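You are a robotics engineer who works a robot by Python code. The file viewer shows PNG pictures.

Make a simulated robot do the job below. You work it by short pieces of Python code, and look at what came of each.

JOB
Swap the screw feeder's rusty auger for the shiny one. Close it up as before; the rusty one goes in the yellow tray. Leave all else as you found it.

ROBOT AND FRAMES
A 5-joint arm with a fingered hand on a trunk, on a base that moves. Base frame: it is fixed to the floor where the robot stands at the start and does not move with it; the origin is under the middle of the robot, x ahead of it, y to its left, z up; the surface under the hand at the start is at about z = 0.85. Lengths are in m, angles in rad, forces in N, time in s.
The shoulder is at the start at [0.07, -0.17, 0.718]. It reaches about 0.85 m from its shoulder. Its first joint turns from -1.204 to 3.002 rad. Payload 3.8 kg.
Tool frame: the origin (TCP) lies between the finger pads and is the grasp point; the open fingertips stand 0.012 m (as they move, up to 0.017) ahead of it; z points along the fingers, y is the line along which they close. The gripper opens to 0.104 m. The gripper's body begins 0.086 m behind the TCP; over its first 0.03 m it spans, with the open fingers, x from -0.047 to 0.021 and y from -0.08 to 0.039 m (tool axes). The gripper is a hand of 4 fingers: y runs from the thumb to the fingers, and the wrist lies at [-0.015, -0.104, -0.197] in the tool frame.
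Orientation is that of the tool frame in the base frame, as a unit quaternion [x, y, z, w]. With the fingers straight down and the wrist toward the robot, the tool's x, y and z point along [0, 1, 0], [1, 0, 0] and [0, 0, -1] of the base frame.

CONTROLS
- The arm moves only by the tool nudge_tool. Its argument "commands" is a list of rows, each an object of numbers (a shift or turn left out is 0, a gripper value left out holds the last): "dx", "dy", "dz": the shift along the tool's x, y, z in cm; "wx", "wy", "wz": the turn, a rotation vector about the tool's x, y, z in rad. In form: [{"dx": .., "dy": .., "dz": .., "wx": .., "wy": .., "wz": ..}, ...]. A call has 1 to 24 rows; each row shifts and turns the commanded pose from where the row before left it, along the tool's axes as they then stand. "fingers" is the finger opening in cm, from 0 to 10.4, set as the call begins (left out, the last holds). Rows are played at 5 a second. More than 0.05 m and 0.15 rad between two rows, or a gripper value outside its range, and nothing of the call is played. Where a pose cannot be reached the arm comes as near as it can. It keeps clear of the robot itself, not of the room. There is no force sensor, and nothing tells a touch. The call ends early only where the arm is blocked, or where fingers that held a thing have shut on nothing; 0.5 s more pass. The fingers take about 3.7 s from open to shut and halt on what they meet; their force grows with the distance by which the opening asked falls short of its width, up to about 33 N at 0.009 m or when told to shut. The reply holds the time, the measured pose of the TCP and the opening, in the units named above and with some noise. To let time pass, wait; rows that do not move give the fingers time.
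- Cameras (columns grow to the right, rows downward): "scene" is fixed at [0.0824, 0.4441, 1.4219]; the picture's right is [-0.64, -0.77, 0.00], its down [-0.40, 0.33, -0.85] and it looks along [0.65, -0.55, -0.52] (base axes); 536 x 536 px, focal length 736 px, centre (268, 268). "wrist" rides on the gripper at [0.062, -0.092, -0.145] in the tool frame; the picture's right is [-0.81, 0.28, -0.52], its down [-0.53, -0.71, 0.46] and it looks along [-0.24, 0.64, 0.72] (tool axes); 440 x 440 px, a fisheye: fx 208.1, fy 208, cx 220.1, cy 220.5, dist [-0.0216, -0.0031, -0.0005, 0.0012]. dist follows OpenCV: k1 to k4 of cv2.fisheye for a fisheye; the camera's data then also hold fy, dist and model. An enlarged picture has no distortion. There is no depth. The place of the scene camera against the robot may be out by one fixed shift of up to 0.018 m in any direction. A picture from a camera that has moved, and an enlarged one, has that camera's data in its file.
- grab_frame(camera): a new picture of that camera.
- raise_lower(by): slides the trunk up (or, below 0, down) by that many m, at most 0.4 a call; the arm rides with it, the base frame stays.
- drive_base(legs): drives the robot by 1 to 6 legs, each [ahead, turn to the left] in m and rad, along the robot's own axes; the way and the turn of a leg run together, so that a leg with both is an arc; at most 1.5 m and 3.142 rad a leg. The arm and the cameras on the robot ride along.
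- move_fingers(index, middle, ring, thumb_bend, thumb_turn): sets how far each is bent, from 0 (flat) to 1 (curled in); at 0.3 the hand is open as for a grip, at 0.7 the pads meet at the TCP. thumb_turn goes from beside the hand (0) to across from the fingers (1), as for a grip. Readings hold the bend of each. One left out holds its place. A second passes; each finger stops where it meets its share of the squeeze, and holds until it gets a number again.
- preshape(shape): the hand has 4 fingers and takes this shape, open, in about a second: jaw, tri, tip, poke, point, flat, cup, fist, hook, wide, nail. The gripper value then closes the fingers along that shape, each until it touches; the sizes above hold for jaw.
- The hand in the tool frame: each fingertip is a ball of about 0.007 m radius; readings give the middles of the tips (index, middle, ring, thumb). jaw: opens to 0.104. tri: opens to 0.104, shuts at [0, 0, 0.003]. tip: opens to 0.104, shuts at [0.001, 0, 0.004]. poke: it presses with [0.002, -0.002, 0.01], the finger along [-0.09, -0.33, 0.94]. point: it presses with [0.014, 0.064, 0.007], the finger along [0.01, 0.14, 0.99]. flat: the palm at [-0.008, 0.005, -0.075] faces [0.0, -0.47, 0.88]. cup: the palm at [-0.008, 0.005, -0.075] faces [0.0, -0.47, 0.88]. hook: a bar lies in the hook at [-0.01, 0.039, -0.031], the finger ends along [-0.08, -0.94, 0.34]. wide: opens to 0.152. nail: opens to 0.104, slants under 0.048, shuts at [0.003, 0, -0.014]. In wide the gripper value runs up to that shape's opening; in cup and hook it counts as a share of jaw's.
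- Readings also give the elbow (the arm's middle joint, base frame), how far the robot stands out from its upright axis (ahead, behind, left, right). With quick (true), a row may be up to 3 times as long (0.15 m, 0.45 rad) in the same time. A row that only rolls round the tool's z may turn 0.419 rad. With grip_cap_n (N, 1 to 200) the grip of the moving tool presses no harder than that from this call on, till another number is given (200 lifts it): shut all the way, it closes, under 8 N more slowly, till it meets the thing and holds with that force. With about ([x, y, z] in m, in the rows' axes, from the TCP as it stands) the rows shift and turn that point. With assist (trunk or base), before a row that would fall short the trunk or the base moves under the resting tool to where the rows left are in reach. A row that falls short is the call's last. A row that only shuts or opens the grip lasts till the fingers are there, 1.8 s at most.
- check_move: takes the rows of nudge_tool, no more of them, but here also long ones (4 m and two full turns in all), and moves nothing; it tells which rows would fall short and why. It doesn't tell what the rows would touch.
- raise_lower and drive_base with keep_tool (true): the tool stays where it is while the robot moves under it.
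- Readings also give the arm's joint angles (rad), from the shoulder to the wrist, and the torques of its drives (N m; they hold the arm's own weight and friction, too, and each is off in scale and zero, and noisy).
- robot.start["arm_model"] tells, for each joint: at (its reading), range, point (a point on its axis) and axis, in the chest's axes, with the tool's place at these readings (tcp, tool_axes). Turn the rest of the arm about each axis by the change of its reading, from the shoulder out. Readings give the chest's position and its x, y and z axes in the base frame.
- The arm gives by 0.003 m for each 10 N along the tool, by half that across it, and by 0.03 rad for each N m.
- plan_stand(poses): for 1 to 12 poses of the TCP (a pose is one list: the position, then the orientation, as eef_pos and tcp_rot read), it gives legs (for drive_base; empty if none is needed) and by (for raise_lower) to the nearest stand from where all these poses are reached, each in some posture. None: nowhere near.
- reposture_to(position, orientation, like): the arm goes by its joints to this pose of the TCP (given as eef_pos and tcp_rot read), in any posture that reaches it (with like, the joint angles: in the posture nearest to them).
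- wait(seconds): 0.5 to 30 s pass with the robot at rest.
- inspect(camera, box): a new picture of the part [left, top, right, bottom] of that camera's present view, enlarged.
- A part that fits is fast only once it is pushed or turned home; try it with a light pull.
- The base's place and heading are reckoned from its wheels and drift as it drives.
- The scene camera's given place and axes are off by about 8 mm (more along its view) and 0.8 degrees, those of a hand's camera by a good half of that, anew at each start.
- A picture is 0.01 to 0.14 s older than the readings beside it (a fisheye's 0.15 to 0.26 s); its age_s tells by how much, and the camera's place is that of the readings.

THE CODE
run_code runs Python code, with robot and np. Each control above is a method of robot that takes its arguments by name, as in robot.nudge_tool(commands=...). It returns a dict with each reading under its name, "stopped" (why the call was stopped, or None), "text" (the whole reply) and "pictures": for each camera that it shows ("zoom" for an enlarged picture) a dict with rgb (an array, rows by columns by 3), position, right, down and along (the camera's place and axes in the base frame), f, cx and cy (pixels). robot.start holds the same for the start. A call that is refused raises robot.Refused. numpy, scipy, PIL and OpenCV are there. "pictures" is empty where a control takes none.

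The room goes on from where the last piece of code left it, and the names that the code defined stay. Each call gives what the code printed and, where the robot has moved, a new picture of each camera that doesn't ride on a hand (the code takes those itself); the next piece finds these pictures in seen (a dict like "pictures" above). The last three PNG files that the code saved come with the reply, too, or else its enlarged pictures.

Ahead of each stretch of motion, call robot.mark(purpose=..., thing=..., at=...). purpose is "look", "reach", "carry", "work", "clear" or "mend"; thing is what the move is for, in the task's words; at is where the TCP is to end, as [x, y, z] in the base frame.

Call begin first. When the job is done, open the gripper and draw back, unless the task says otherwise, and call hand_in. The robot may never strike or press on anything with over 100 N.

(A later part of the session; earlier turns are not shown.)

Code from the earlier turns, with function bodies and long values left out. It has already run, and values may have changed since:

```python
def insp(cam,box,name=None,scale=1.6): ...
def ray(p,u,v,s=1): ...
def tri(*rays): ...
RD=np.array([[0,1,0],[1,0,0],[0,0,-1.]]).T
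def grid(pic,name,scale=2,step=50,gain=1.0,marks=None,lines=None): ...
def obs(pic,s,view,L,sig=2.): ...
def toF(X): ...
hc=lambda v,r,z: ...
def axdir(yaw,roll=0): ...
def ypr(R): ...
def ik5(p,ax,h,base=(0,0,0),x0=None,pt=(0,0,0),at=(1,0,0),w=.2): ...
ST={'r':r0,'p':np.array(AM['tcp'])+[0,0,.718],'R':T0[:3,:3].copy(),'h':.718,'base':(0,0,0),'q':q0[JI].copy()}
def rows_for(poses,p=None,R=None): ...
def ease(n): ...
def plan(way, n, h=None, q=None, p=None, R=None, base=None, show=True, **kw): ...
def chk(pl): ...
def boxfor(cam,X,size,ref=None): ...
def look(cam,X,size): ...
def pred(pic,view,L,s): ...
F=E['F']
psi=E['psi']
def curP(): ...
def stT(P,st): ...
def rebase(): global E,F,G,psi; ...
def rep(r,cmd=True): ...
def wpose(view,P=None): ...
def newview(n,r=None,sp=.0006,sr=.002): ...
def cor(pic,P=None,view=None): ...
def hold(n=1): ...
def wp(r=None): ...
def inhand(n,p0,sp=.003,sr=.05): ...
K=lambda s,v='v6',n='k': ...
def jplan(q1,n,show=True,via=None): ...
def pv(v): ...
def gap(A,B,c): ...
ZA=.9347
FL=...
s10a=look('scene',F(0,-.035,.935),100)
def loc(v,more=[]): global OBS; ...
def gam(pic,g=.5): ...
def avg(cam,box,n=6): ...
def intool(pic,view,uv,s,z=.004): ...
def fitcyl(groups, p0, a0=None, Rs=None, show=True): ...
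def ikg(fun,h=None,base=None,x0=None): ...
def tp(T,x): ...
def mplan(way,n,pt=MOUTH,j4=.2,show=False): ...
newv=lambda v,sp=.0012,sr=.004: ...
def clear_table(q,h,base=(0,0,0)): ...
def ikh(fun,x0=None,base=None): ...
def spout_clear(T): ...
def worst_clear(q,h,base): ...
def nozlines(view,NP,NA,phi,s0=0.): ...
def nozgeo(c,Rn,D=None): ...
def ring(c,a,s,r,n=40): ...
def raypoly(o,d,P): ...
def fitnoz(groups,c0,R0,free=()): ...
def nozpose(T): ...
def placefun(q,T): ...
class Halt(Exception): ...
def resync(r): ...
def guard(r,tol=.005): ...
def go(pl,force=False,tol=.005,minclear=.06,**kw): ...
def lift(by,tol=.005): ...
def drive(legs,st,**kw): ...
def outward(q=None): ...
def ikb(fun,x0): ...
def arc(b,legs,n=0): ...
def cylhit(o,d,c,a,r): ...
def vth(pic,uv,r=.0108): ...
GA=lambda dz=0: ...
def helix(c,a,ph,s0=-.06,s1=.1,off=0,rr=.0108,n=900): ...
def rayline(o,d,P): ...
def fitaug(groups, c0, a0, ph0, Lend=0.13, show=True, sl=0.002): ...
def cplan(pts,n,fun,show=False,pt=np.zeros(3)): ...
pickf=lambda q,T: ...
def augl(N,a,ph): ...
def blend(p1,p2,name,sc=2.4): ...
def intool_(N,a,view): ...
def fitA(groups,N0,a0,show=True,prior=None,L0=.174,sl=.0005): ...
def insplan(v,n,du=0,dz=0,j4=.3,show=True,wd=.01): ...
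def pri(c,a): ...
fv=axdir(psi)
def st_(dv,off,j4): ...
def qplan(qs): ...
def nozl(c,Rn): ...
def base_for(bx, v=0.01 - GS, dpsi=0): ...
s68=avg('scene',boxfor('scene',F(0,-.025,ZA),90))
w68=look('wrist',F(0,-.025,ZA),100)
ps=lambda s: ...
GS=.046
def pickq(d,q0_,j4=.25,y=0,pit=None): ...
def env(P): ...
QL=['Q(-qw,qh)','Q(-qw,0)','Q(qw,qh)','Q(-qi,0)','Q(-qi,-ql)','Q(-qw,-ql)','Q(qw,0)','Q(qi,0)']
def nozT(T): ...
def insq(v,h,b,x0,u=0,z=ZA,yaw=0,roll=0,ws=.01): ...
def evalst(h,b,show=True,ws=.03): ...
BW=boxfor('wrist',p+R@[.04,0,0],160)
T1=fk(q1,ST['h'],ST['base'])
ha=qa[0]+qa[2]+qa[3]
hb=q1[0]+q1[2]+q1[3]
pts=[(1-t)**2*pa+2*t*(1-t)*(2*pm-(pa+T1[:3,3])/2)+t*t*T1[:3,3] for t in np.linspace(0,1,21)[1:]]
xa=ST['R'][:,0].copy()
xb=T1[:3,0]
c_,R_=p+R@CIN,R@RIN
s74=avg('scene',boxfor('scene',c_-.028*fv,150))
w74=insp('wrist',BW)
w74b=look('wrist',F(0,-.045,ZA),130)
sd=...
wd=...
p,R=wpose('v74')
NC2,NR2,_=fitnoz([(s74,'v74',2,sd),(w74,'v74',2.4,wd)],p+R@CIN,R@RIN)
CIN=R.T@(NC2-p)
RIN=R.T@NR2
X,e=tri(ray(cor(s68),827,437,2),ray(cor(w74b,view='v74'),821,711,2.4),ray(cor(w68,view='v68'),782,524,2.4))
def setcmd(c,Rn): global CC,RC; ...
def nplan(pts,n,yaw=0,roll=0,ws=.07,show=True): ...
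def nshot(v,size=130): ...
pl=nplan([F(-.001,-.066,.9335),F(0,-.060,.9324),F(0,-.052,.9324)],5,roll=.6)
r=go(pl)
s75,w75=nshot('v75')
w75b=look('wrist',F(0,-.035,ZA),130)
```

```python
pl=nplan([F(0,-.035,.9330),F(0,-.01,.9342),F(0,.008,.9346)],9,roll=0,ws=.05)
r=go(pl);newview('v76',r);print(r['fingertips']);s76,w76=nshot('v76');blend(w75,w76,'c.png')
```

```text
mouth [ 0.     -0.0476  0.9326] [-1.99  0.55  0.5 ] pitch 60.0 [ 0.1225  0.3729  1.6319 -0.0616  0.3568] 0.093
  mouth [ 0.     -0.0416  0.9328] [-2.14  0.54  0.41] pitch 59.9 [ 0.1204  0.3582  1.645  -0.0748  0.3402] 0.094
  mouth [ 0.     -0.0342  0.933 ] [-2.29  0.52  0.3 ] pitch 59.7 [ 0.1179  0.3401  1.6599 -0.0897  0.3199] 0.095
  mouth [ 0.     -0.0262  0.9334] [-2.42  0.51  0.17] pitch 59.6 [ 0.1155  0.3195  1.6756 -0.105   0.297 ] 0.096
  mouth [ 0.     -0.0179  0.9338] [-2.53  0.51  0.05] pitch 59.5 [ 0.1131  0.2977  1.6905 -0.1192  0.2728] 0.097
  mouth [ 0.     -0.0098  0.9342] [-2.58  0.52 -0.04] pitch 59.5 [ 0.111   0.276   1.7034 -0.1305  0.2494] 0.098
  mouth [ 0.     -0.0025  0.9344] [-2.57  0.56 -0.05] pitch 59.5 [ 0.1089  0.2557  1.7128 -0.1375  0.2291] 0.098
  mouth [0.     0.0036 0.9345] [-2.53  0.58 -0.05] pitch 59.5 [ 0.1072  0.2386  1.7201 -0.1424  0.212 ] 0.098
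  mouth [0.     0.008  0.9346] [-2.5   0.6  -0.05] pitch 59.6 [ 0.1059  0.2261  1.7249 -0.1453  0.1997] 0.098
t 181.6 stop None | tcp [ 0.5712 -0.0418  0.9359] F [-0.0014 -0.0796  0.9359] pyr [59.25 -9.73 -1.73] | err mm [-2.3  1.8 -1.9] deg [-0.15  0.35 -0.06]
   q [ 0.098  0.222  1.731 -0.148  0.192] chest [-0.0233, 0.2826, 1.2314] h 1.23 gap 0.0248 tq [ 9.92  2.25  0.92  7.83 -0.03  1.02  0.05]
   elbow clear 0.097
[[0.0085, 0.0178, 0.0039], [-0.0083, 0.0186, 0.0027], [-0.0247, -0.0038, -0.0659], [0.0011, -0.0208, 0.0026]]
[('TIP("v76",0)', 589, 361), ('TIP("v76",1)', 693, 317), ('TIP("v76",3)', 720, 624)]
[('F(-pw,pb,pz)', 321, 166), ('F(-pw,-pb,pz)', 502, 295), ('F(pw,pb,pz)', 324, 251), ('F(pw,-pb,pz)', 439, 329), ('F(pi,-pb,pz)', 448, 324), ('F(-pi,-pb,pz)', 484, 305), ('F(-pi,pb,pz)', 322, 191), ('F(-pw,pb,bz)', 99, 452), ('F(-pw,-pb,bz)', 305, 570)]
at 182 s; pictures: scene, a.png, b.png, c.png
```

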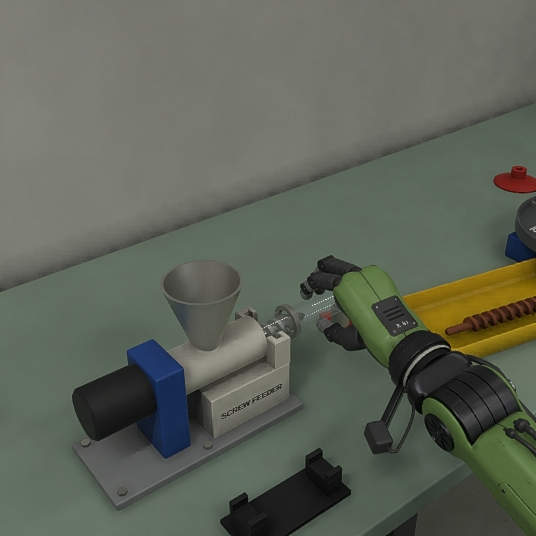

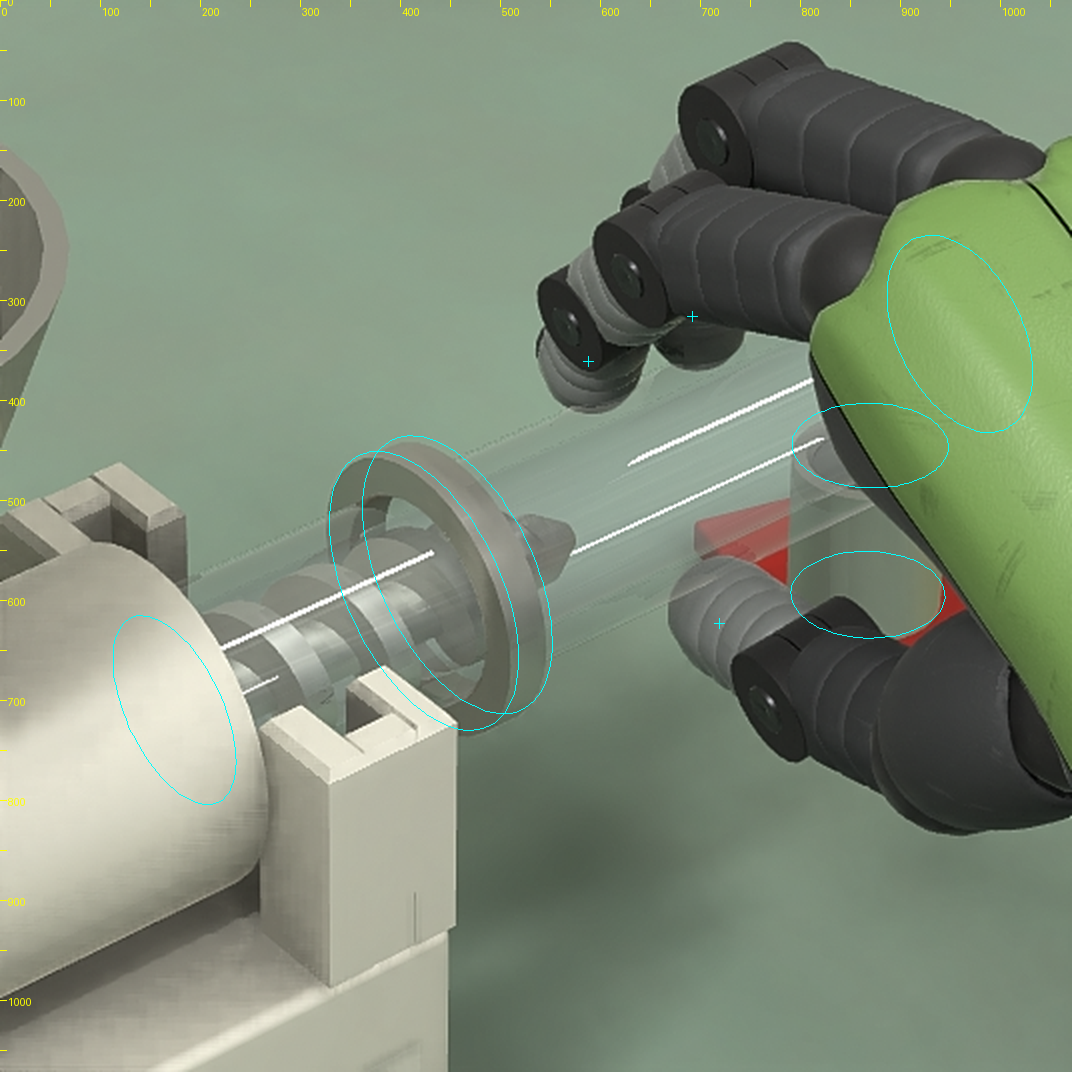

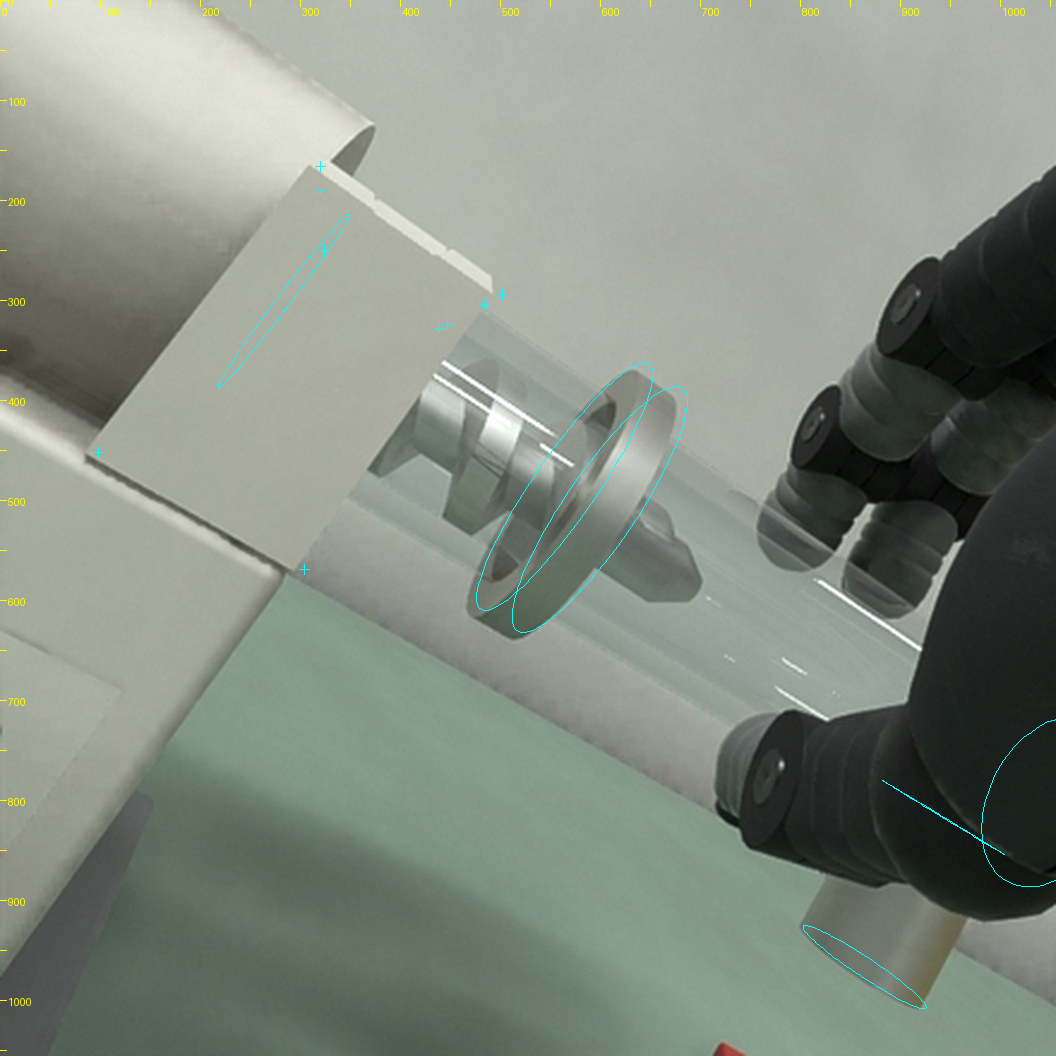

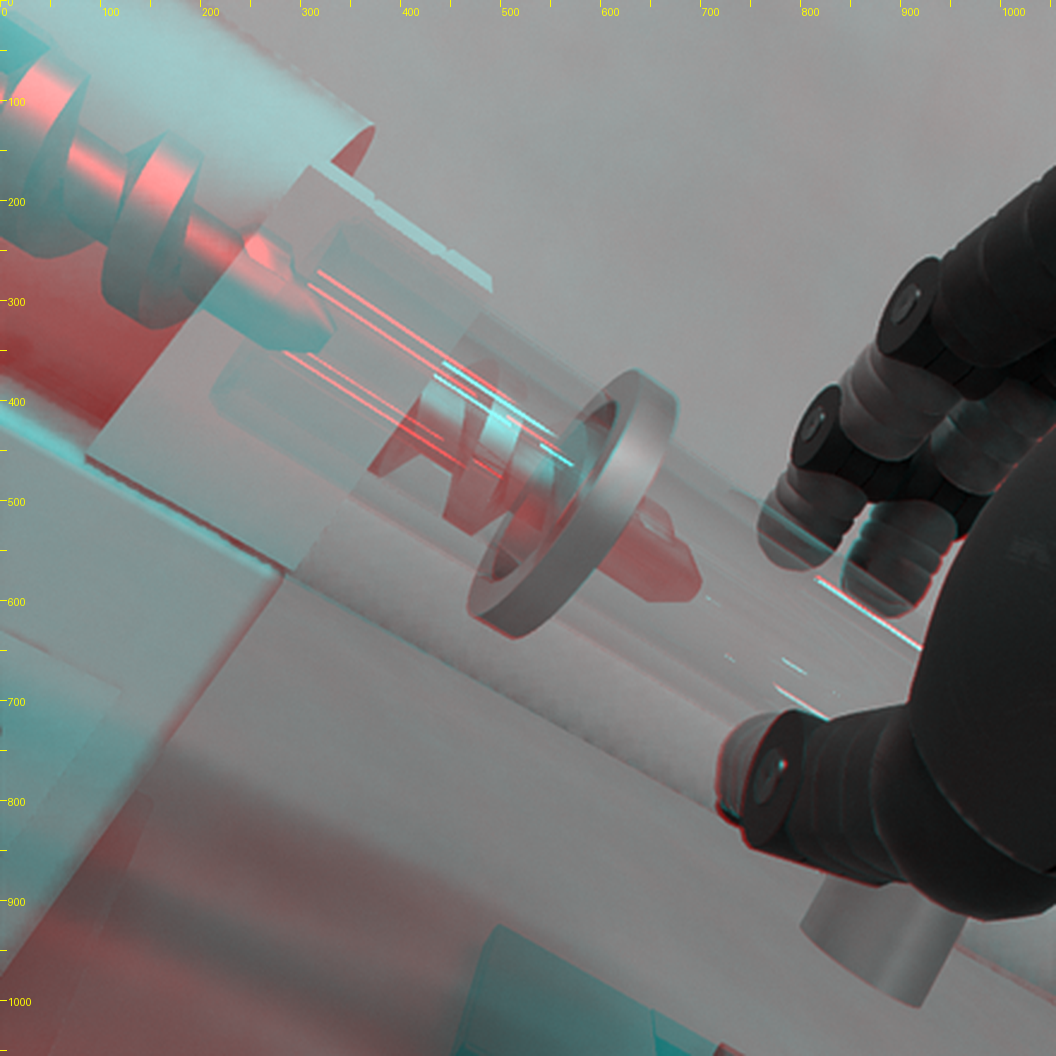

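```python
obs(w76,2.4,'v76',[('F(-pw,pb,pz)',310,165),('F(-pw,-pb,pz)',492,295),('F(-pw,pb,bz)',89,454),('F(-pw,-pb,bz)',295,573)],2.5)
obs(s76,2,'v76',[('TIP("v76",0)',590,362),('TIP("v76",1)',695,318),('TIP("v76",3)',724,614)],5)
newv('v76');loc('v76')
sd=dict(f0=[(329,535),(380,457),(518,660),(465,737),(470,520)],f1=[(412,442),(552,645),(505,510),(535,706)],t=[(220,565),(500,440),(760,340),(600,632),(820,537)])
wd=dict(f0=[(467,605),(632,369),(532,553),(587,478),(516,485),(577,406)],f1=[(515,639),(678,408),(587,573),(647,488)],t=[(520,327),(720,467),(360,507),(440,553),(600,644),(700,704)],s1=[(802,928),(850,972),(918,1008)],sp=[(818,897),(945,968)])
NC2,NR2,_=fitnoz([(s76,'v76',2,sd),(w76,'v76',2.4,wd)],ST['p']+ST['R']@CC,ST['R']@RC);print('mouth',toF(NC2+.0419*NR2[:,0]),np.degrees(ypr(NR2)[1]-psi))
assert abs(toF(NC2)[0])<.0015 and abs(NC2[2]-ZA)<.0015
setcmd(NC2,NR2)
pl=nplan([F(0,.013,ZA),F(0,.0530,ZA-.0002)],8,roll=0,ws=.035)
r=go(pl);newview('v77',r);print(r['fingertips']);s77,w77=nshot('v77');blend(w76,w77,'c.png')
```

```text
b9x=0.0047±0.0004; b9y=0.0053±0.0009; b9t=0.0038±0.0015
rms 0.5376918931534341
true tcp F [-0.0013 -0.0803  0.9363] [59.1701 -9.6763 -1.62  ] cmd F [ 0.001  -0.0813  0.9378] [59.5638 -9.6711 -1.5201]
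flange [0.5751 0.0041 0.9341] F [-0.0001 -0.0335  0.9341] spin,yaw,roll [-0.24 -3.7  -0.08] {} res [ 0.4  0.1  0.2 -0.   0.5  0.   0.1  0.1 -0.1  0.2  0.1 -2.1 -0.7  0.5  0.  -0.5 -1.  -0.9  1.   0.8  0.4  0.1  0.1  0.4  0.1 -0.   0.7  0.5 -0.  -0.  -0.1
  1.   0.  -0.1 -0.1]
mouth [0.0003 0.0084 0.934 ] -0.4751839184827487
  mouth [0.0001 0.0121 0.9346] [-0.11 -0.43 -0.07] pitch 59.7 [ 0.1043  0.2161  1.7296 -0.146   0.1901] 0.098
  mouth [-0.      0.0174  0.9347] [ 0.11 -0.37 -0.05] pitch 59.9 [ 0.1024  0.2008  1.7329 -0.1436  0.1757] 0.097
  mouth [-0.      0.0238  0.9346] [ 0.4  -0.3  -0.03] pitch 60.2 [ 0.1001  0.182   1.7356 -0.1389  0.1579] 0.096
  mouth [-0.      0.0307  0.9346] [ 0.74 -0.25 -0.01] pitch 60.5 [ 0.0975  0.1615  1.7379 -0.1326  0.1385] 0.095
  mouth [-0.      0.0375  0.9346] [ 1.1  -0.21  0.02] pitch 60.9 [ 0.0948  0.1406  1.7396 -0.1255  0.1189] 0.093
  mouth [-0.      0.0439  0.9345] [ 1.15 -0.24  0.03] pitch 60.9 [ 0.0926  0.1209  1.7444 -0.1274  0.0994] 0.093
  mouth [-0.      0.0492  0.9345] [ 1.15 -0.27  0.04] pitch 60.9 [ 0.0908  0.1043  1.7486 -0.1298  0.0828] 0.093
  mouth [-0.      0.053   0.9345] [ 1.14 -0.29  0.04] pitch 60.9 [ 0.0896  0.0925  1.7514 -0.1316  0.0709] 0.093
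t 183.4 stop None | tcp [0.5733 0.0011 0.9365] F [-0.0017 -0.0367  0.9365] pyr [60.61 -9.53 -1.07] | err mm [-2.6  0.2 -1.6] deg [ 0.23  0.29 -0.01]
   q [ 0.08   0.089  1.756 -0.129  0.07 ] chest [-0.0234, 0.2826, 1.2314] h 1.23 gap 0.0248 tq [ 9.76  0.5   1.1   7.63 -0.1   1.06  0.1 ]
   elbow clear 0.091
[[0.0085, 0.0178, 0.0039], [-0.0091, 0.0194, 0.0026], [-0.0247, -0.0038, -0.0659], [0.0008, -0.0218, 0.0027]]
[('TIP("v77",0)', 610, 345), ('TIP("v77",1)', 722, 292), ('TIP("v77",3)', 744, 621)]
[('F(-pw,pb,pz)', 671, 417), ('F(-pw,-pb,pz)', 813, 516), ('F(pw,pb,pz)', 547, 417), ('F(pw,-pb,pz)', 646, 482), ('F(pi,-pb,pz)', 670, 487), ('F(-pi,-pb,pz)', 767, 507), ('F(-pi,pb,pz)', 637, 417), ('F(-pw,pb,bz)', 500, 682), ('F(-pw,-pb,bz)', 660, 771)]
at 183 s; pictures: scene, a.png, b.png, c.png
```

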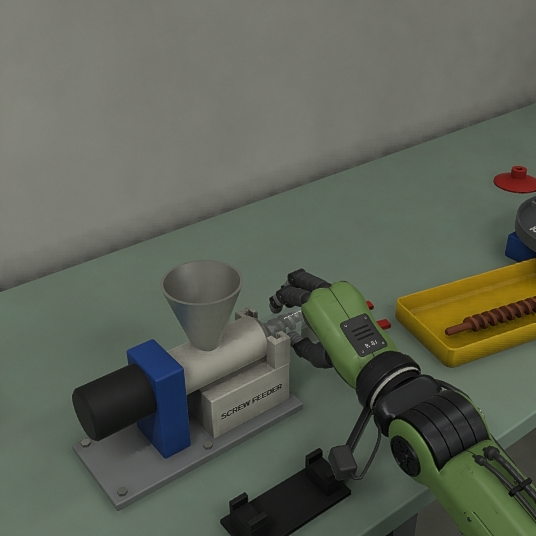

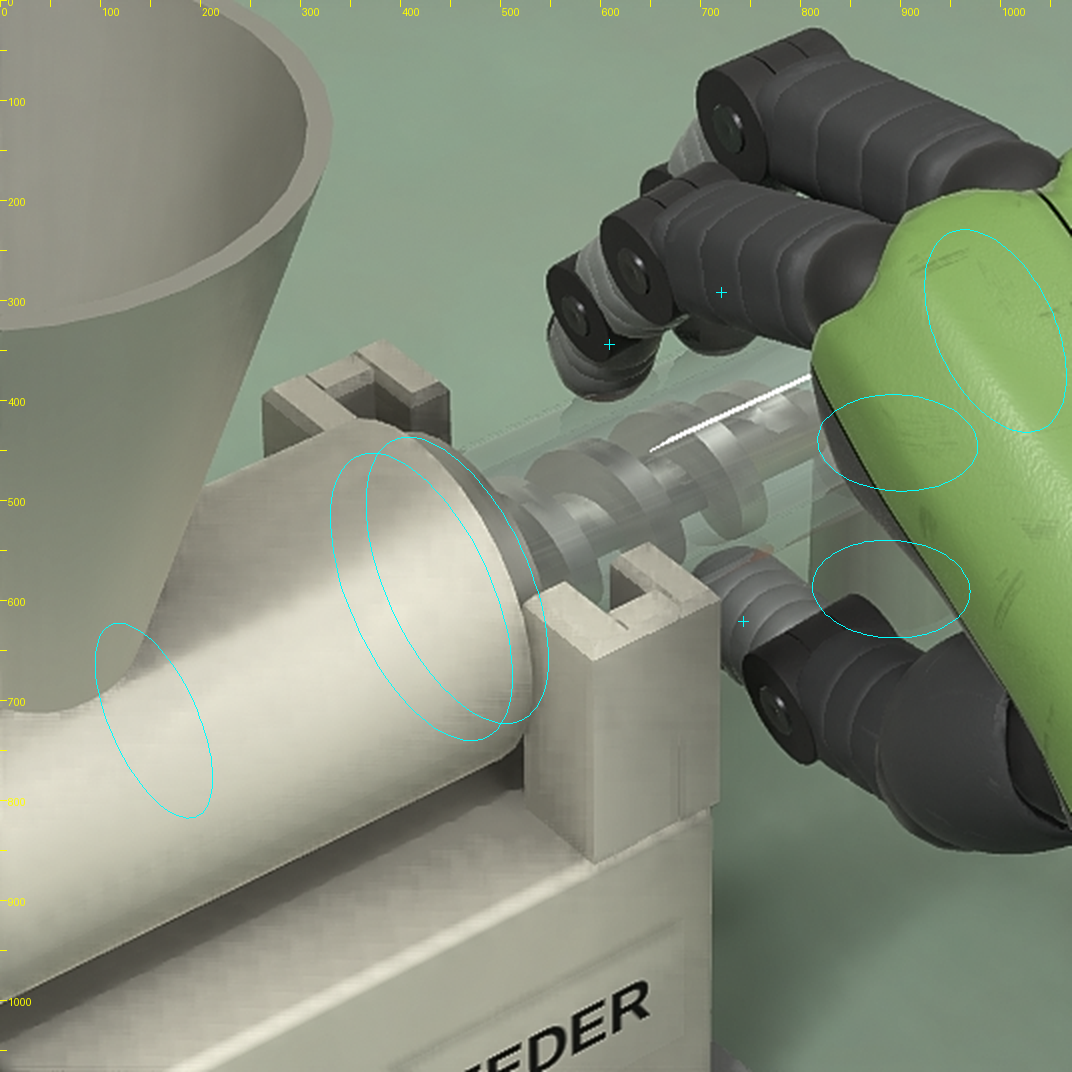

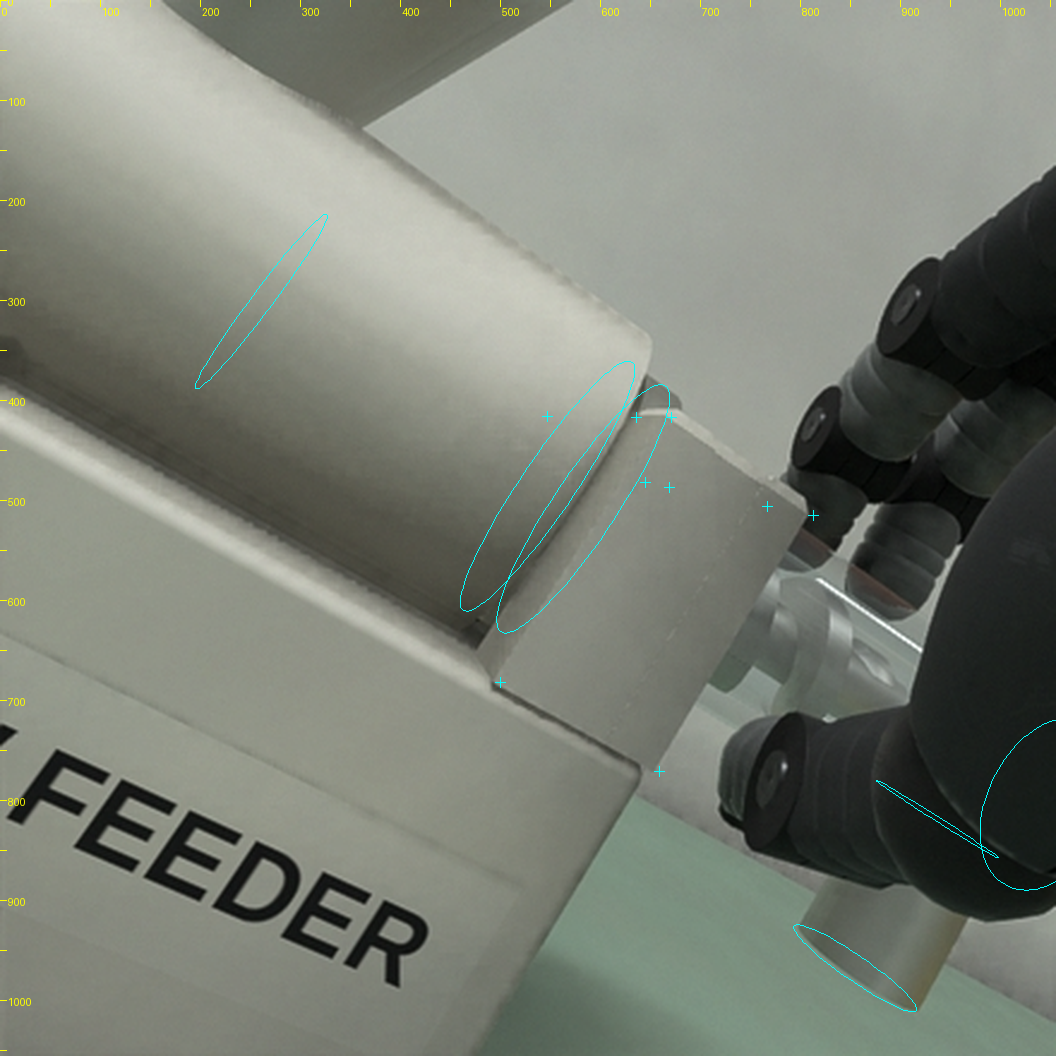

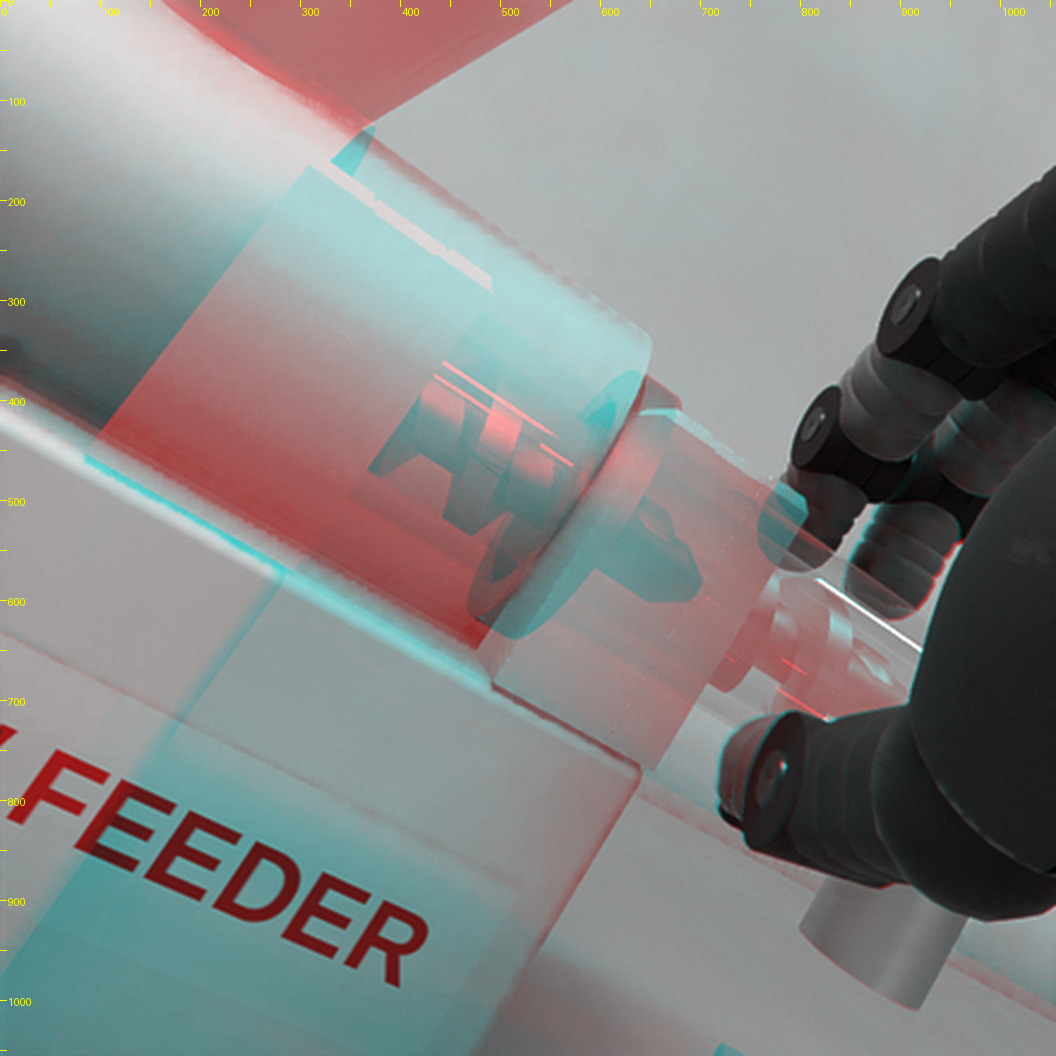

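```python
z1=look('wrist',F(0,.008,ZA+.02),40);grid(z1,'a.png',2.4,gain=1.3)
z2=avg('scene',boxfor('scene',F(0,.0,ZA+.01),90));Lf=[ring(F(0,.0042,ZA-.0004),fv,0,.0201,90)]
grid(cor(z2),'b.png',2,gain=1.4,lines=Lf);grid(cor(s10a),'c.png',2,gain=1.4,lines=Lf)
```

```text
at 183 s; pictures: a.png, b.png, c.png
```

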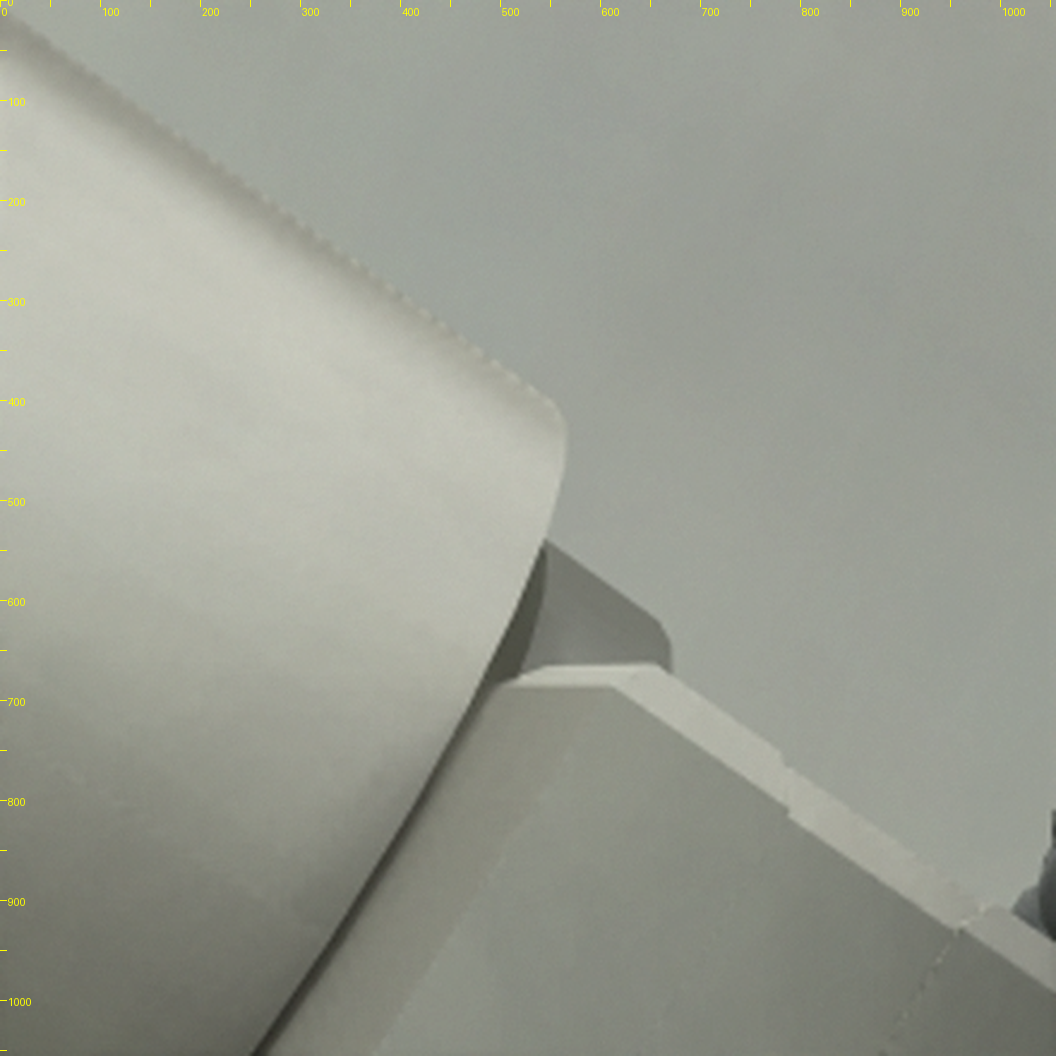

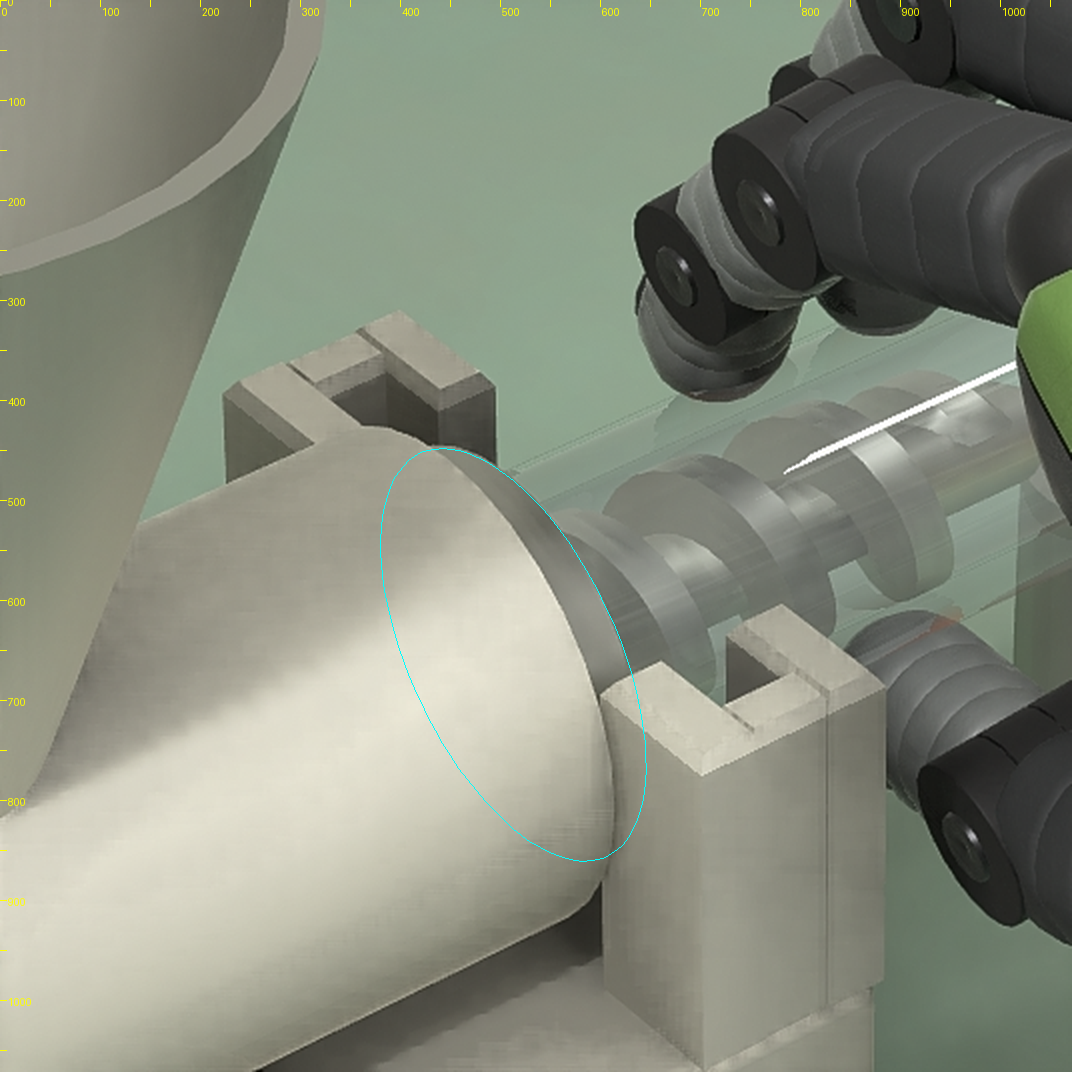

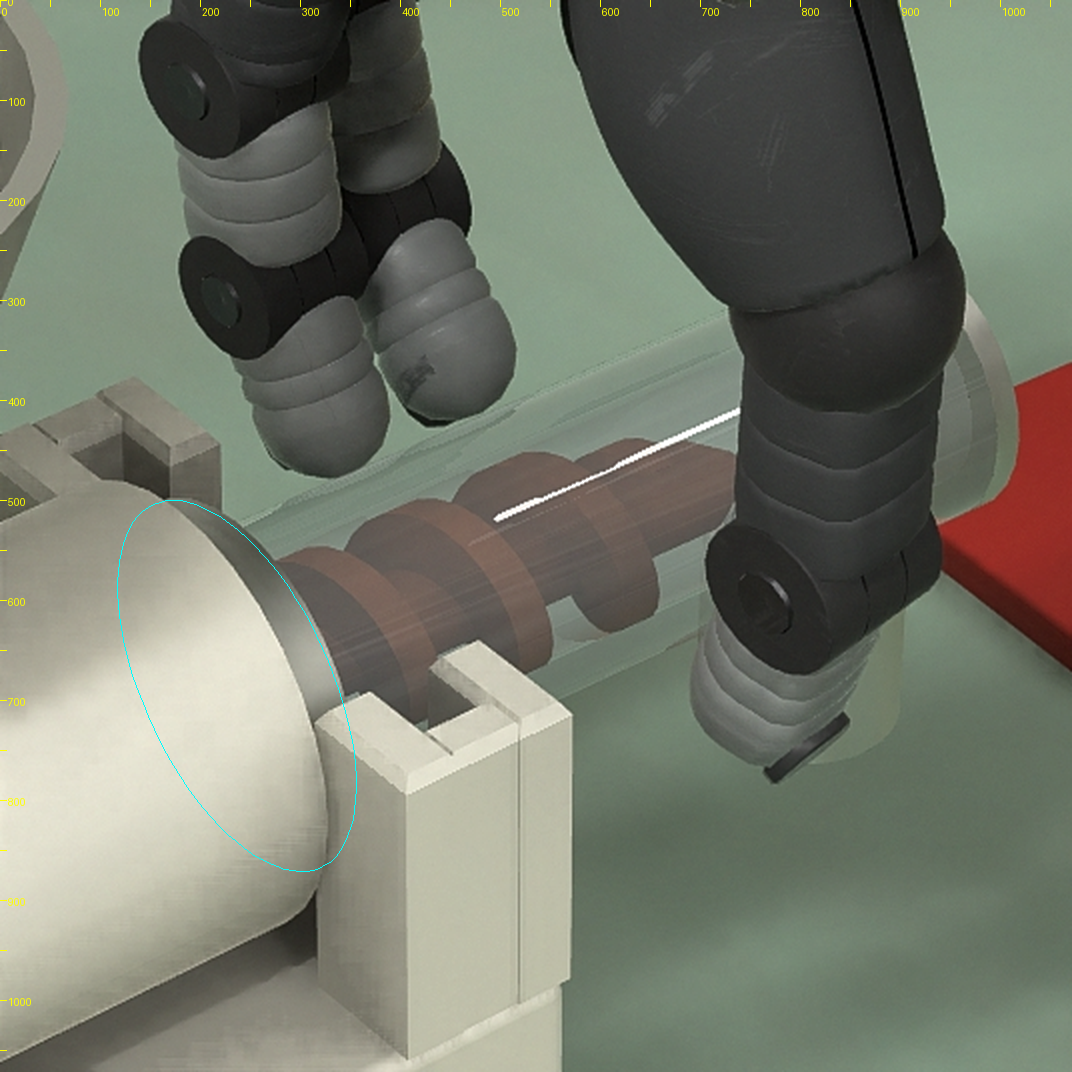

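```python
pl=nplan([F(0,.0552,ZA-.0002)],2,roll=0,ws=.035)
r=go(pl);newview('v78',r);print(r['fingertips'])
z3=look('wrist',F(0,.008,ZA+.02),40);grid(z3,'a.png',2.4,gain=1.3)
z4=avg('scene',boxfor('scene',F(0,.0,ZA+.01),90));blend(z2,z4,'b.png',2);w78=insp('wrist',BW);blend(w77,w78,'c.png')
```

```text
mouth [-0.      0.0541  0.9345] [ 1.15 -0.3   0.04] pitch 60.9 [ 0.0892  0.089   1.7522 -0.132   0.0675] 0.093
  mouth [-0.      0.0552  0.9345] [ 1.13 -0.31  0.04] pitch 60.9 [ 0.0888  0.0855  1.7532 -0.1328  0.0639] 0.093
t 184.3 stop None | tcp [0.574  0.0027 0.9368] F [-0.0011 -0.035   0.9368] pyr [60.69 -9.56 -1.14] | err mm [-2.  -0.4 -1.3] deg [ 0.15  0.21 -0.03]
   q [ 0.082  0.082  1.758 -0.131  0.061] chest [-0.0238, 0.2813, 1.2309] h 1.23 gap 0.0248 tq [ 9.13 -1.4   0.79  7.34 -0.11  0.94  0.2 ]
   elbow clear 0.092
[[0.0085, 0.0178, 0.0039], [-0.0091, 0.0194, 0.0026], [-0.0247, -0.0038, -0.0659], [-0.0016, -0.0213, 0.0031]]
at 184 s; pictures: scene, a.png, b.png, c.png
```

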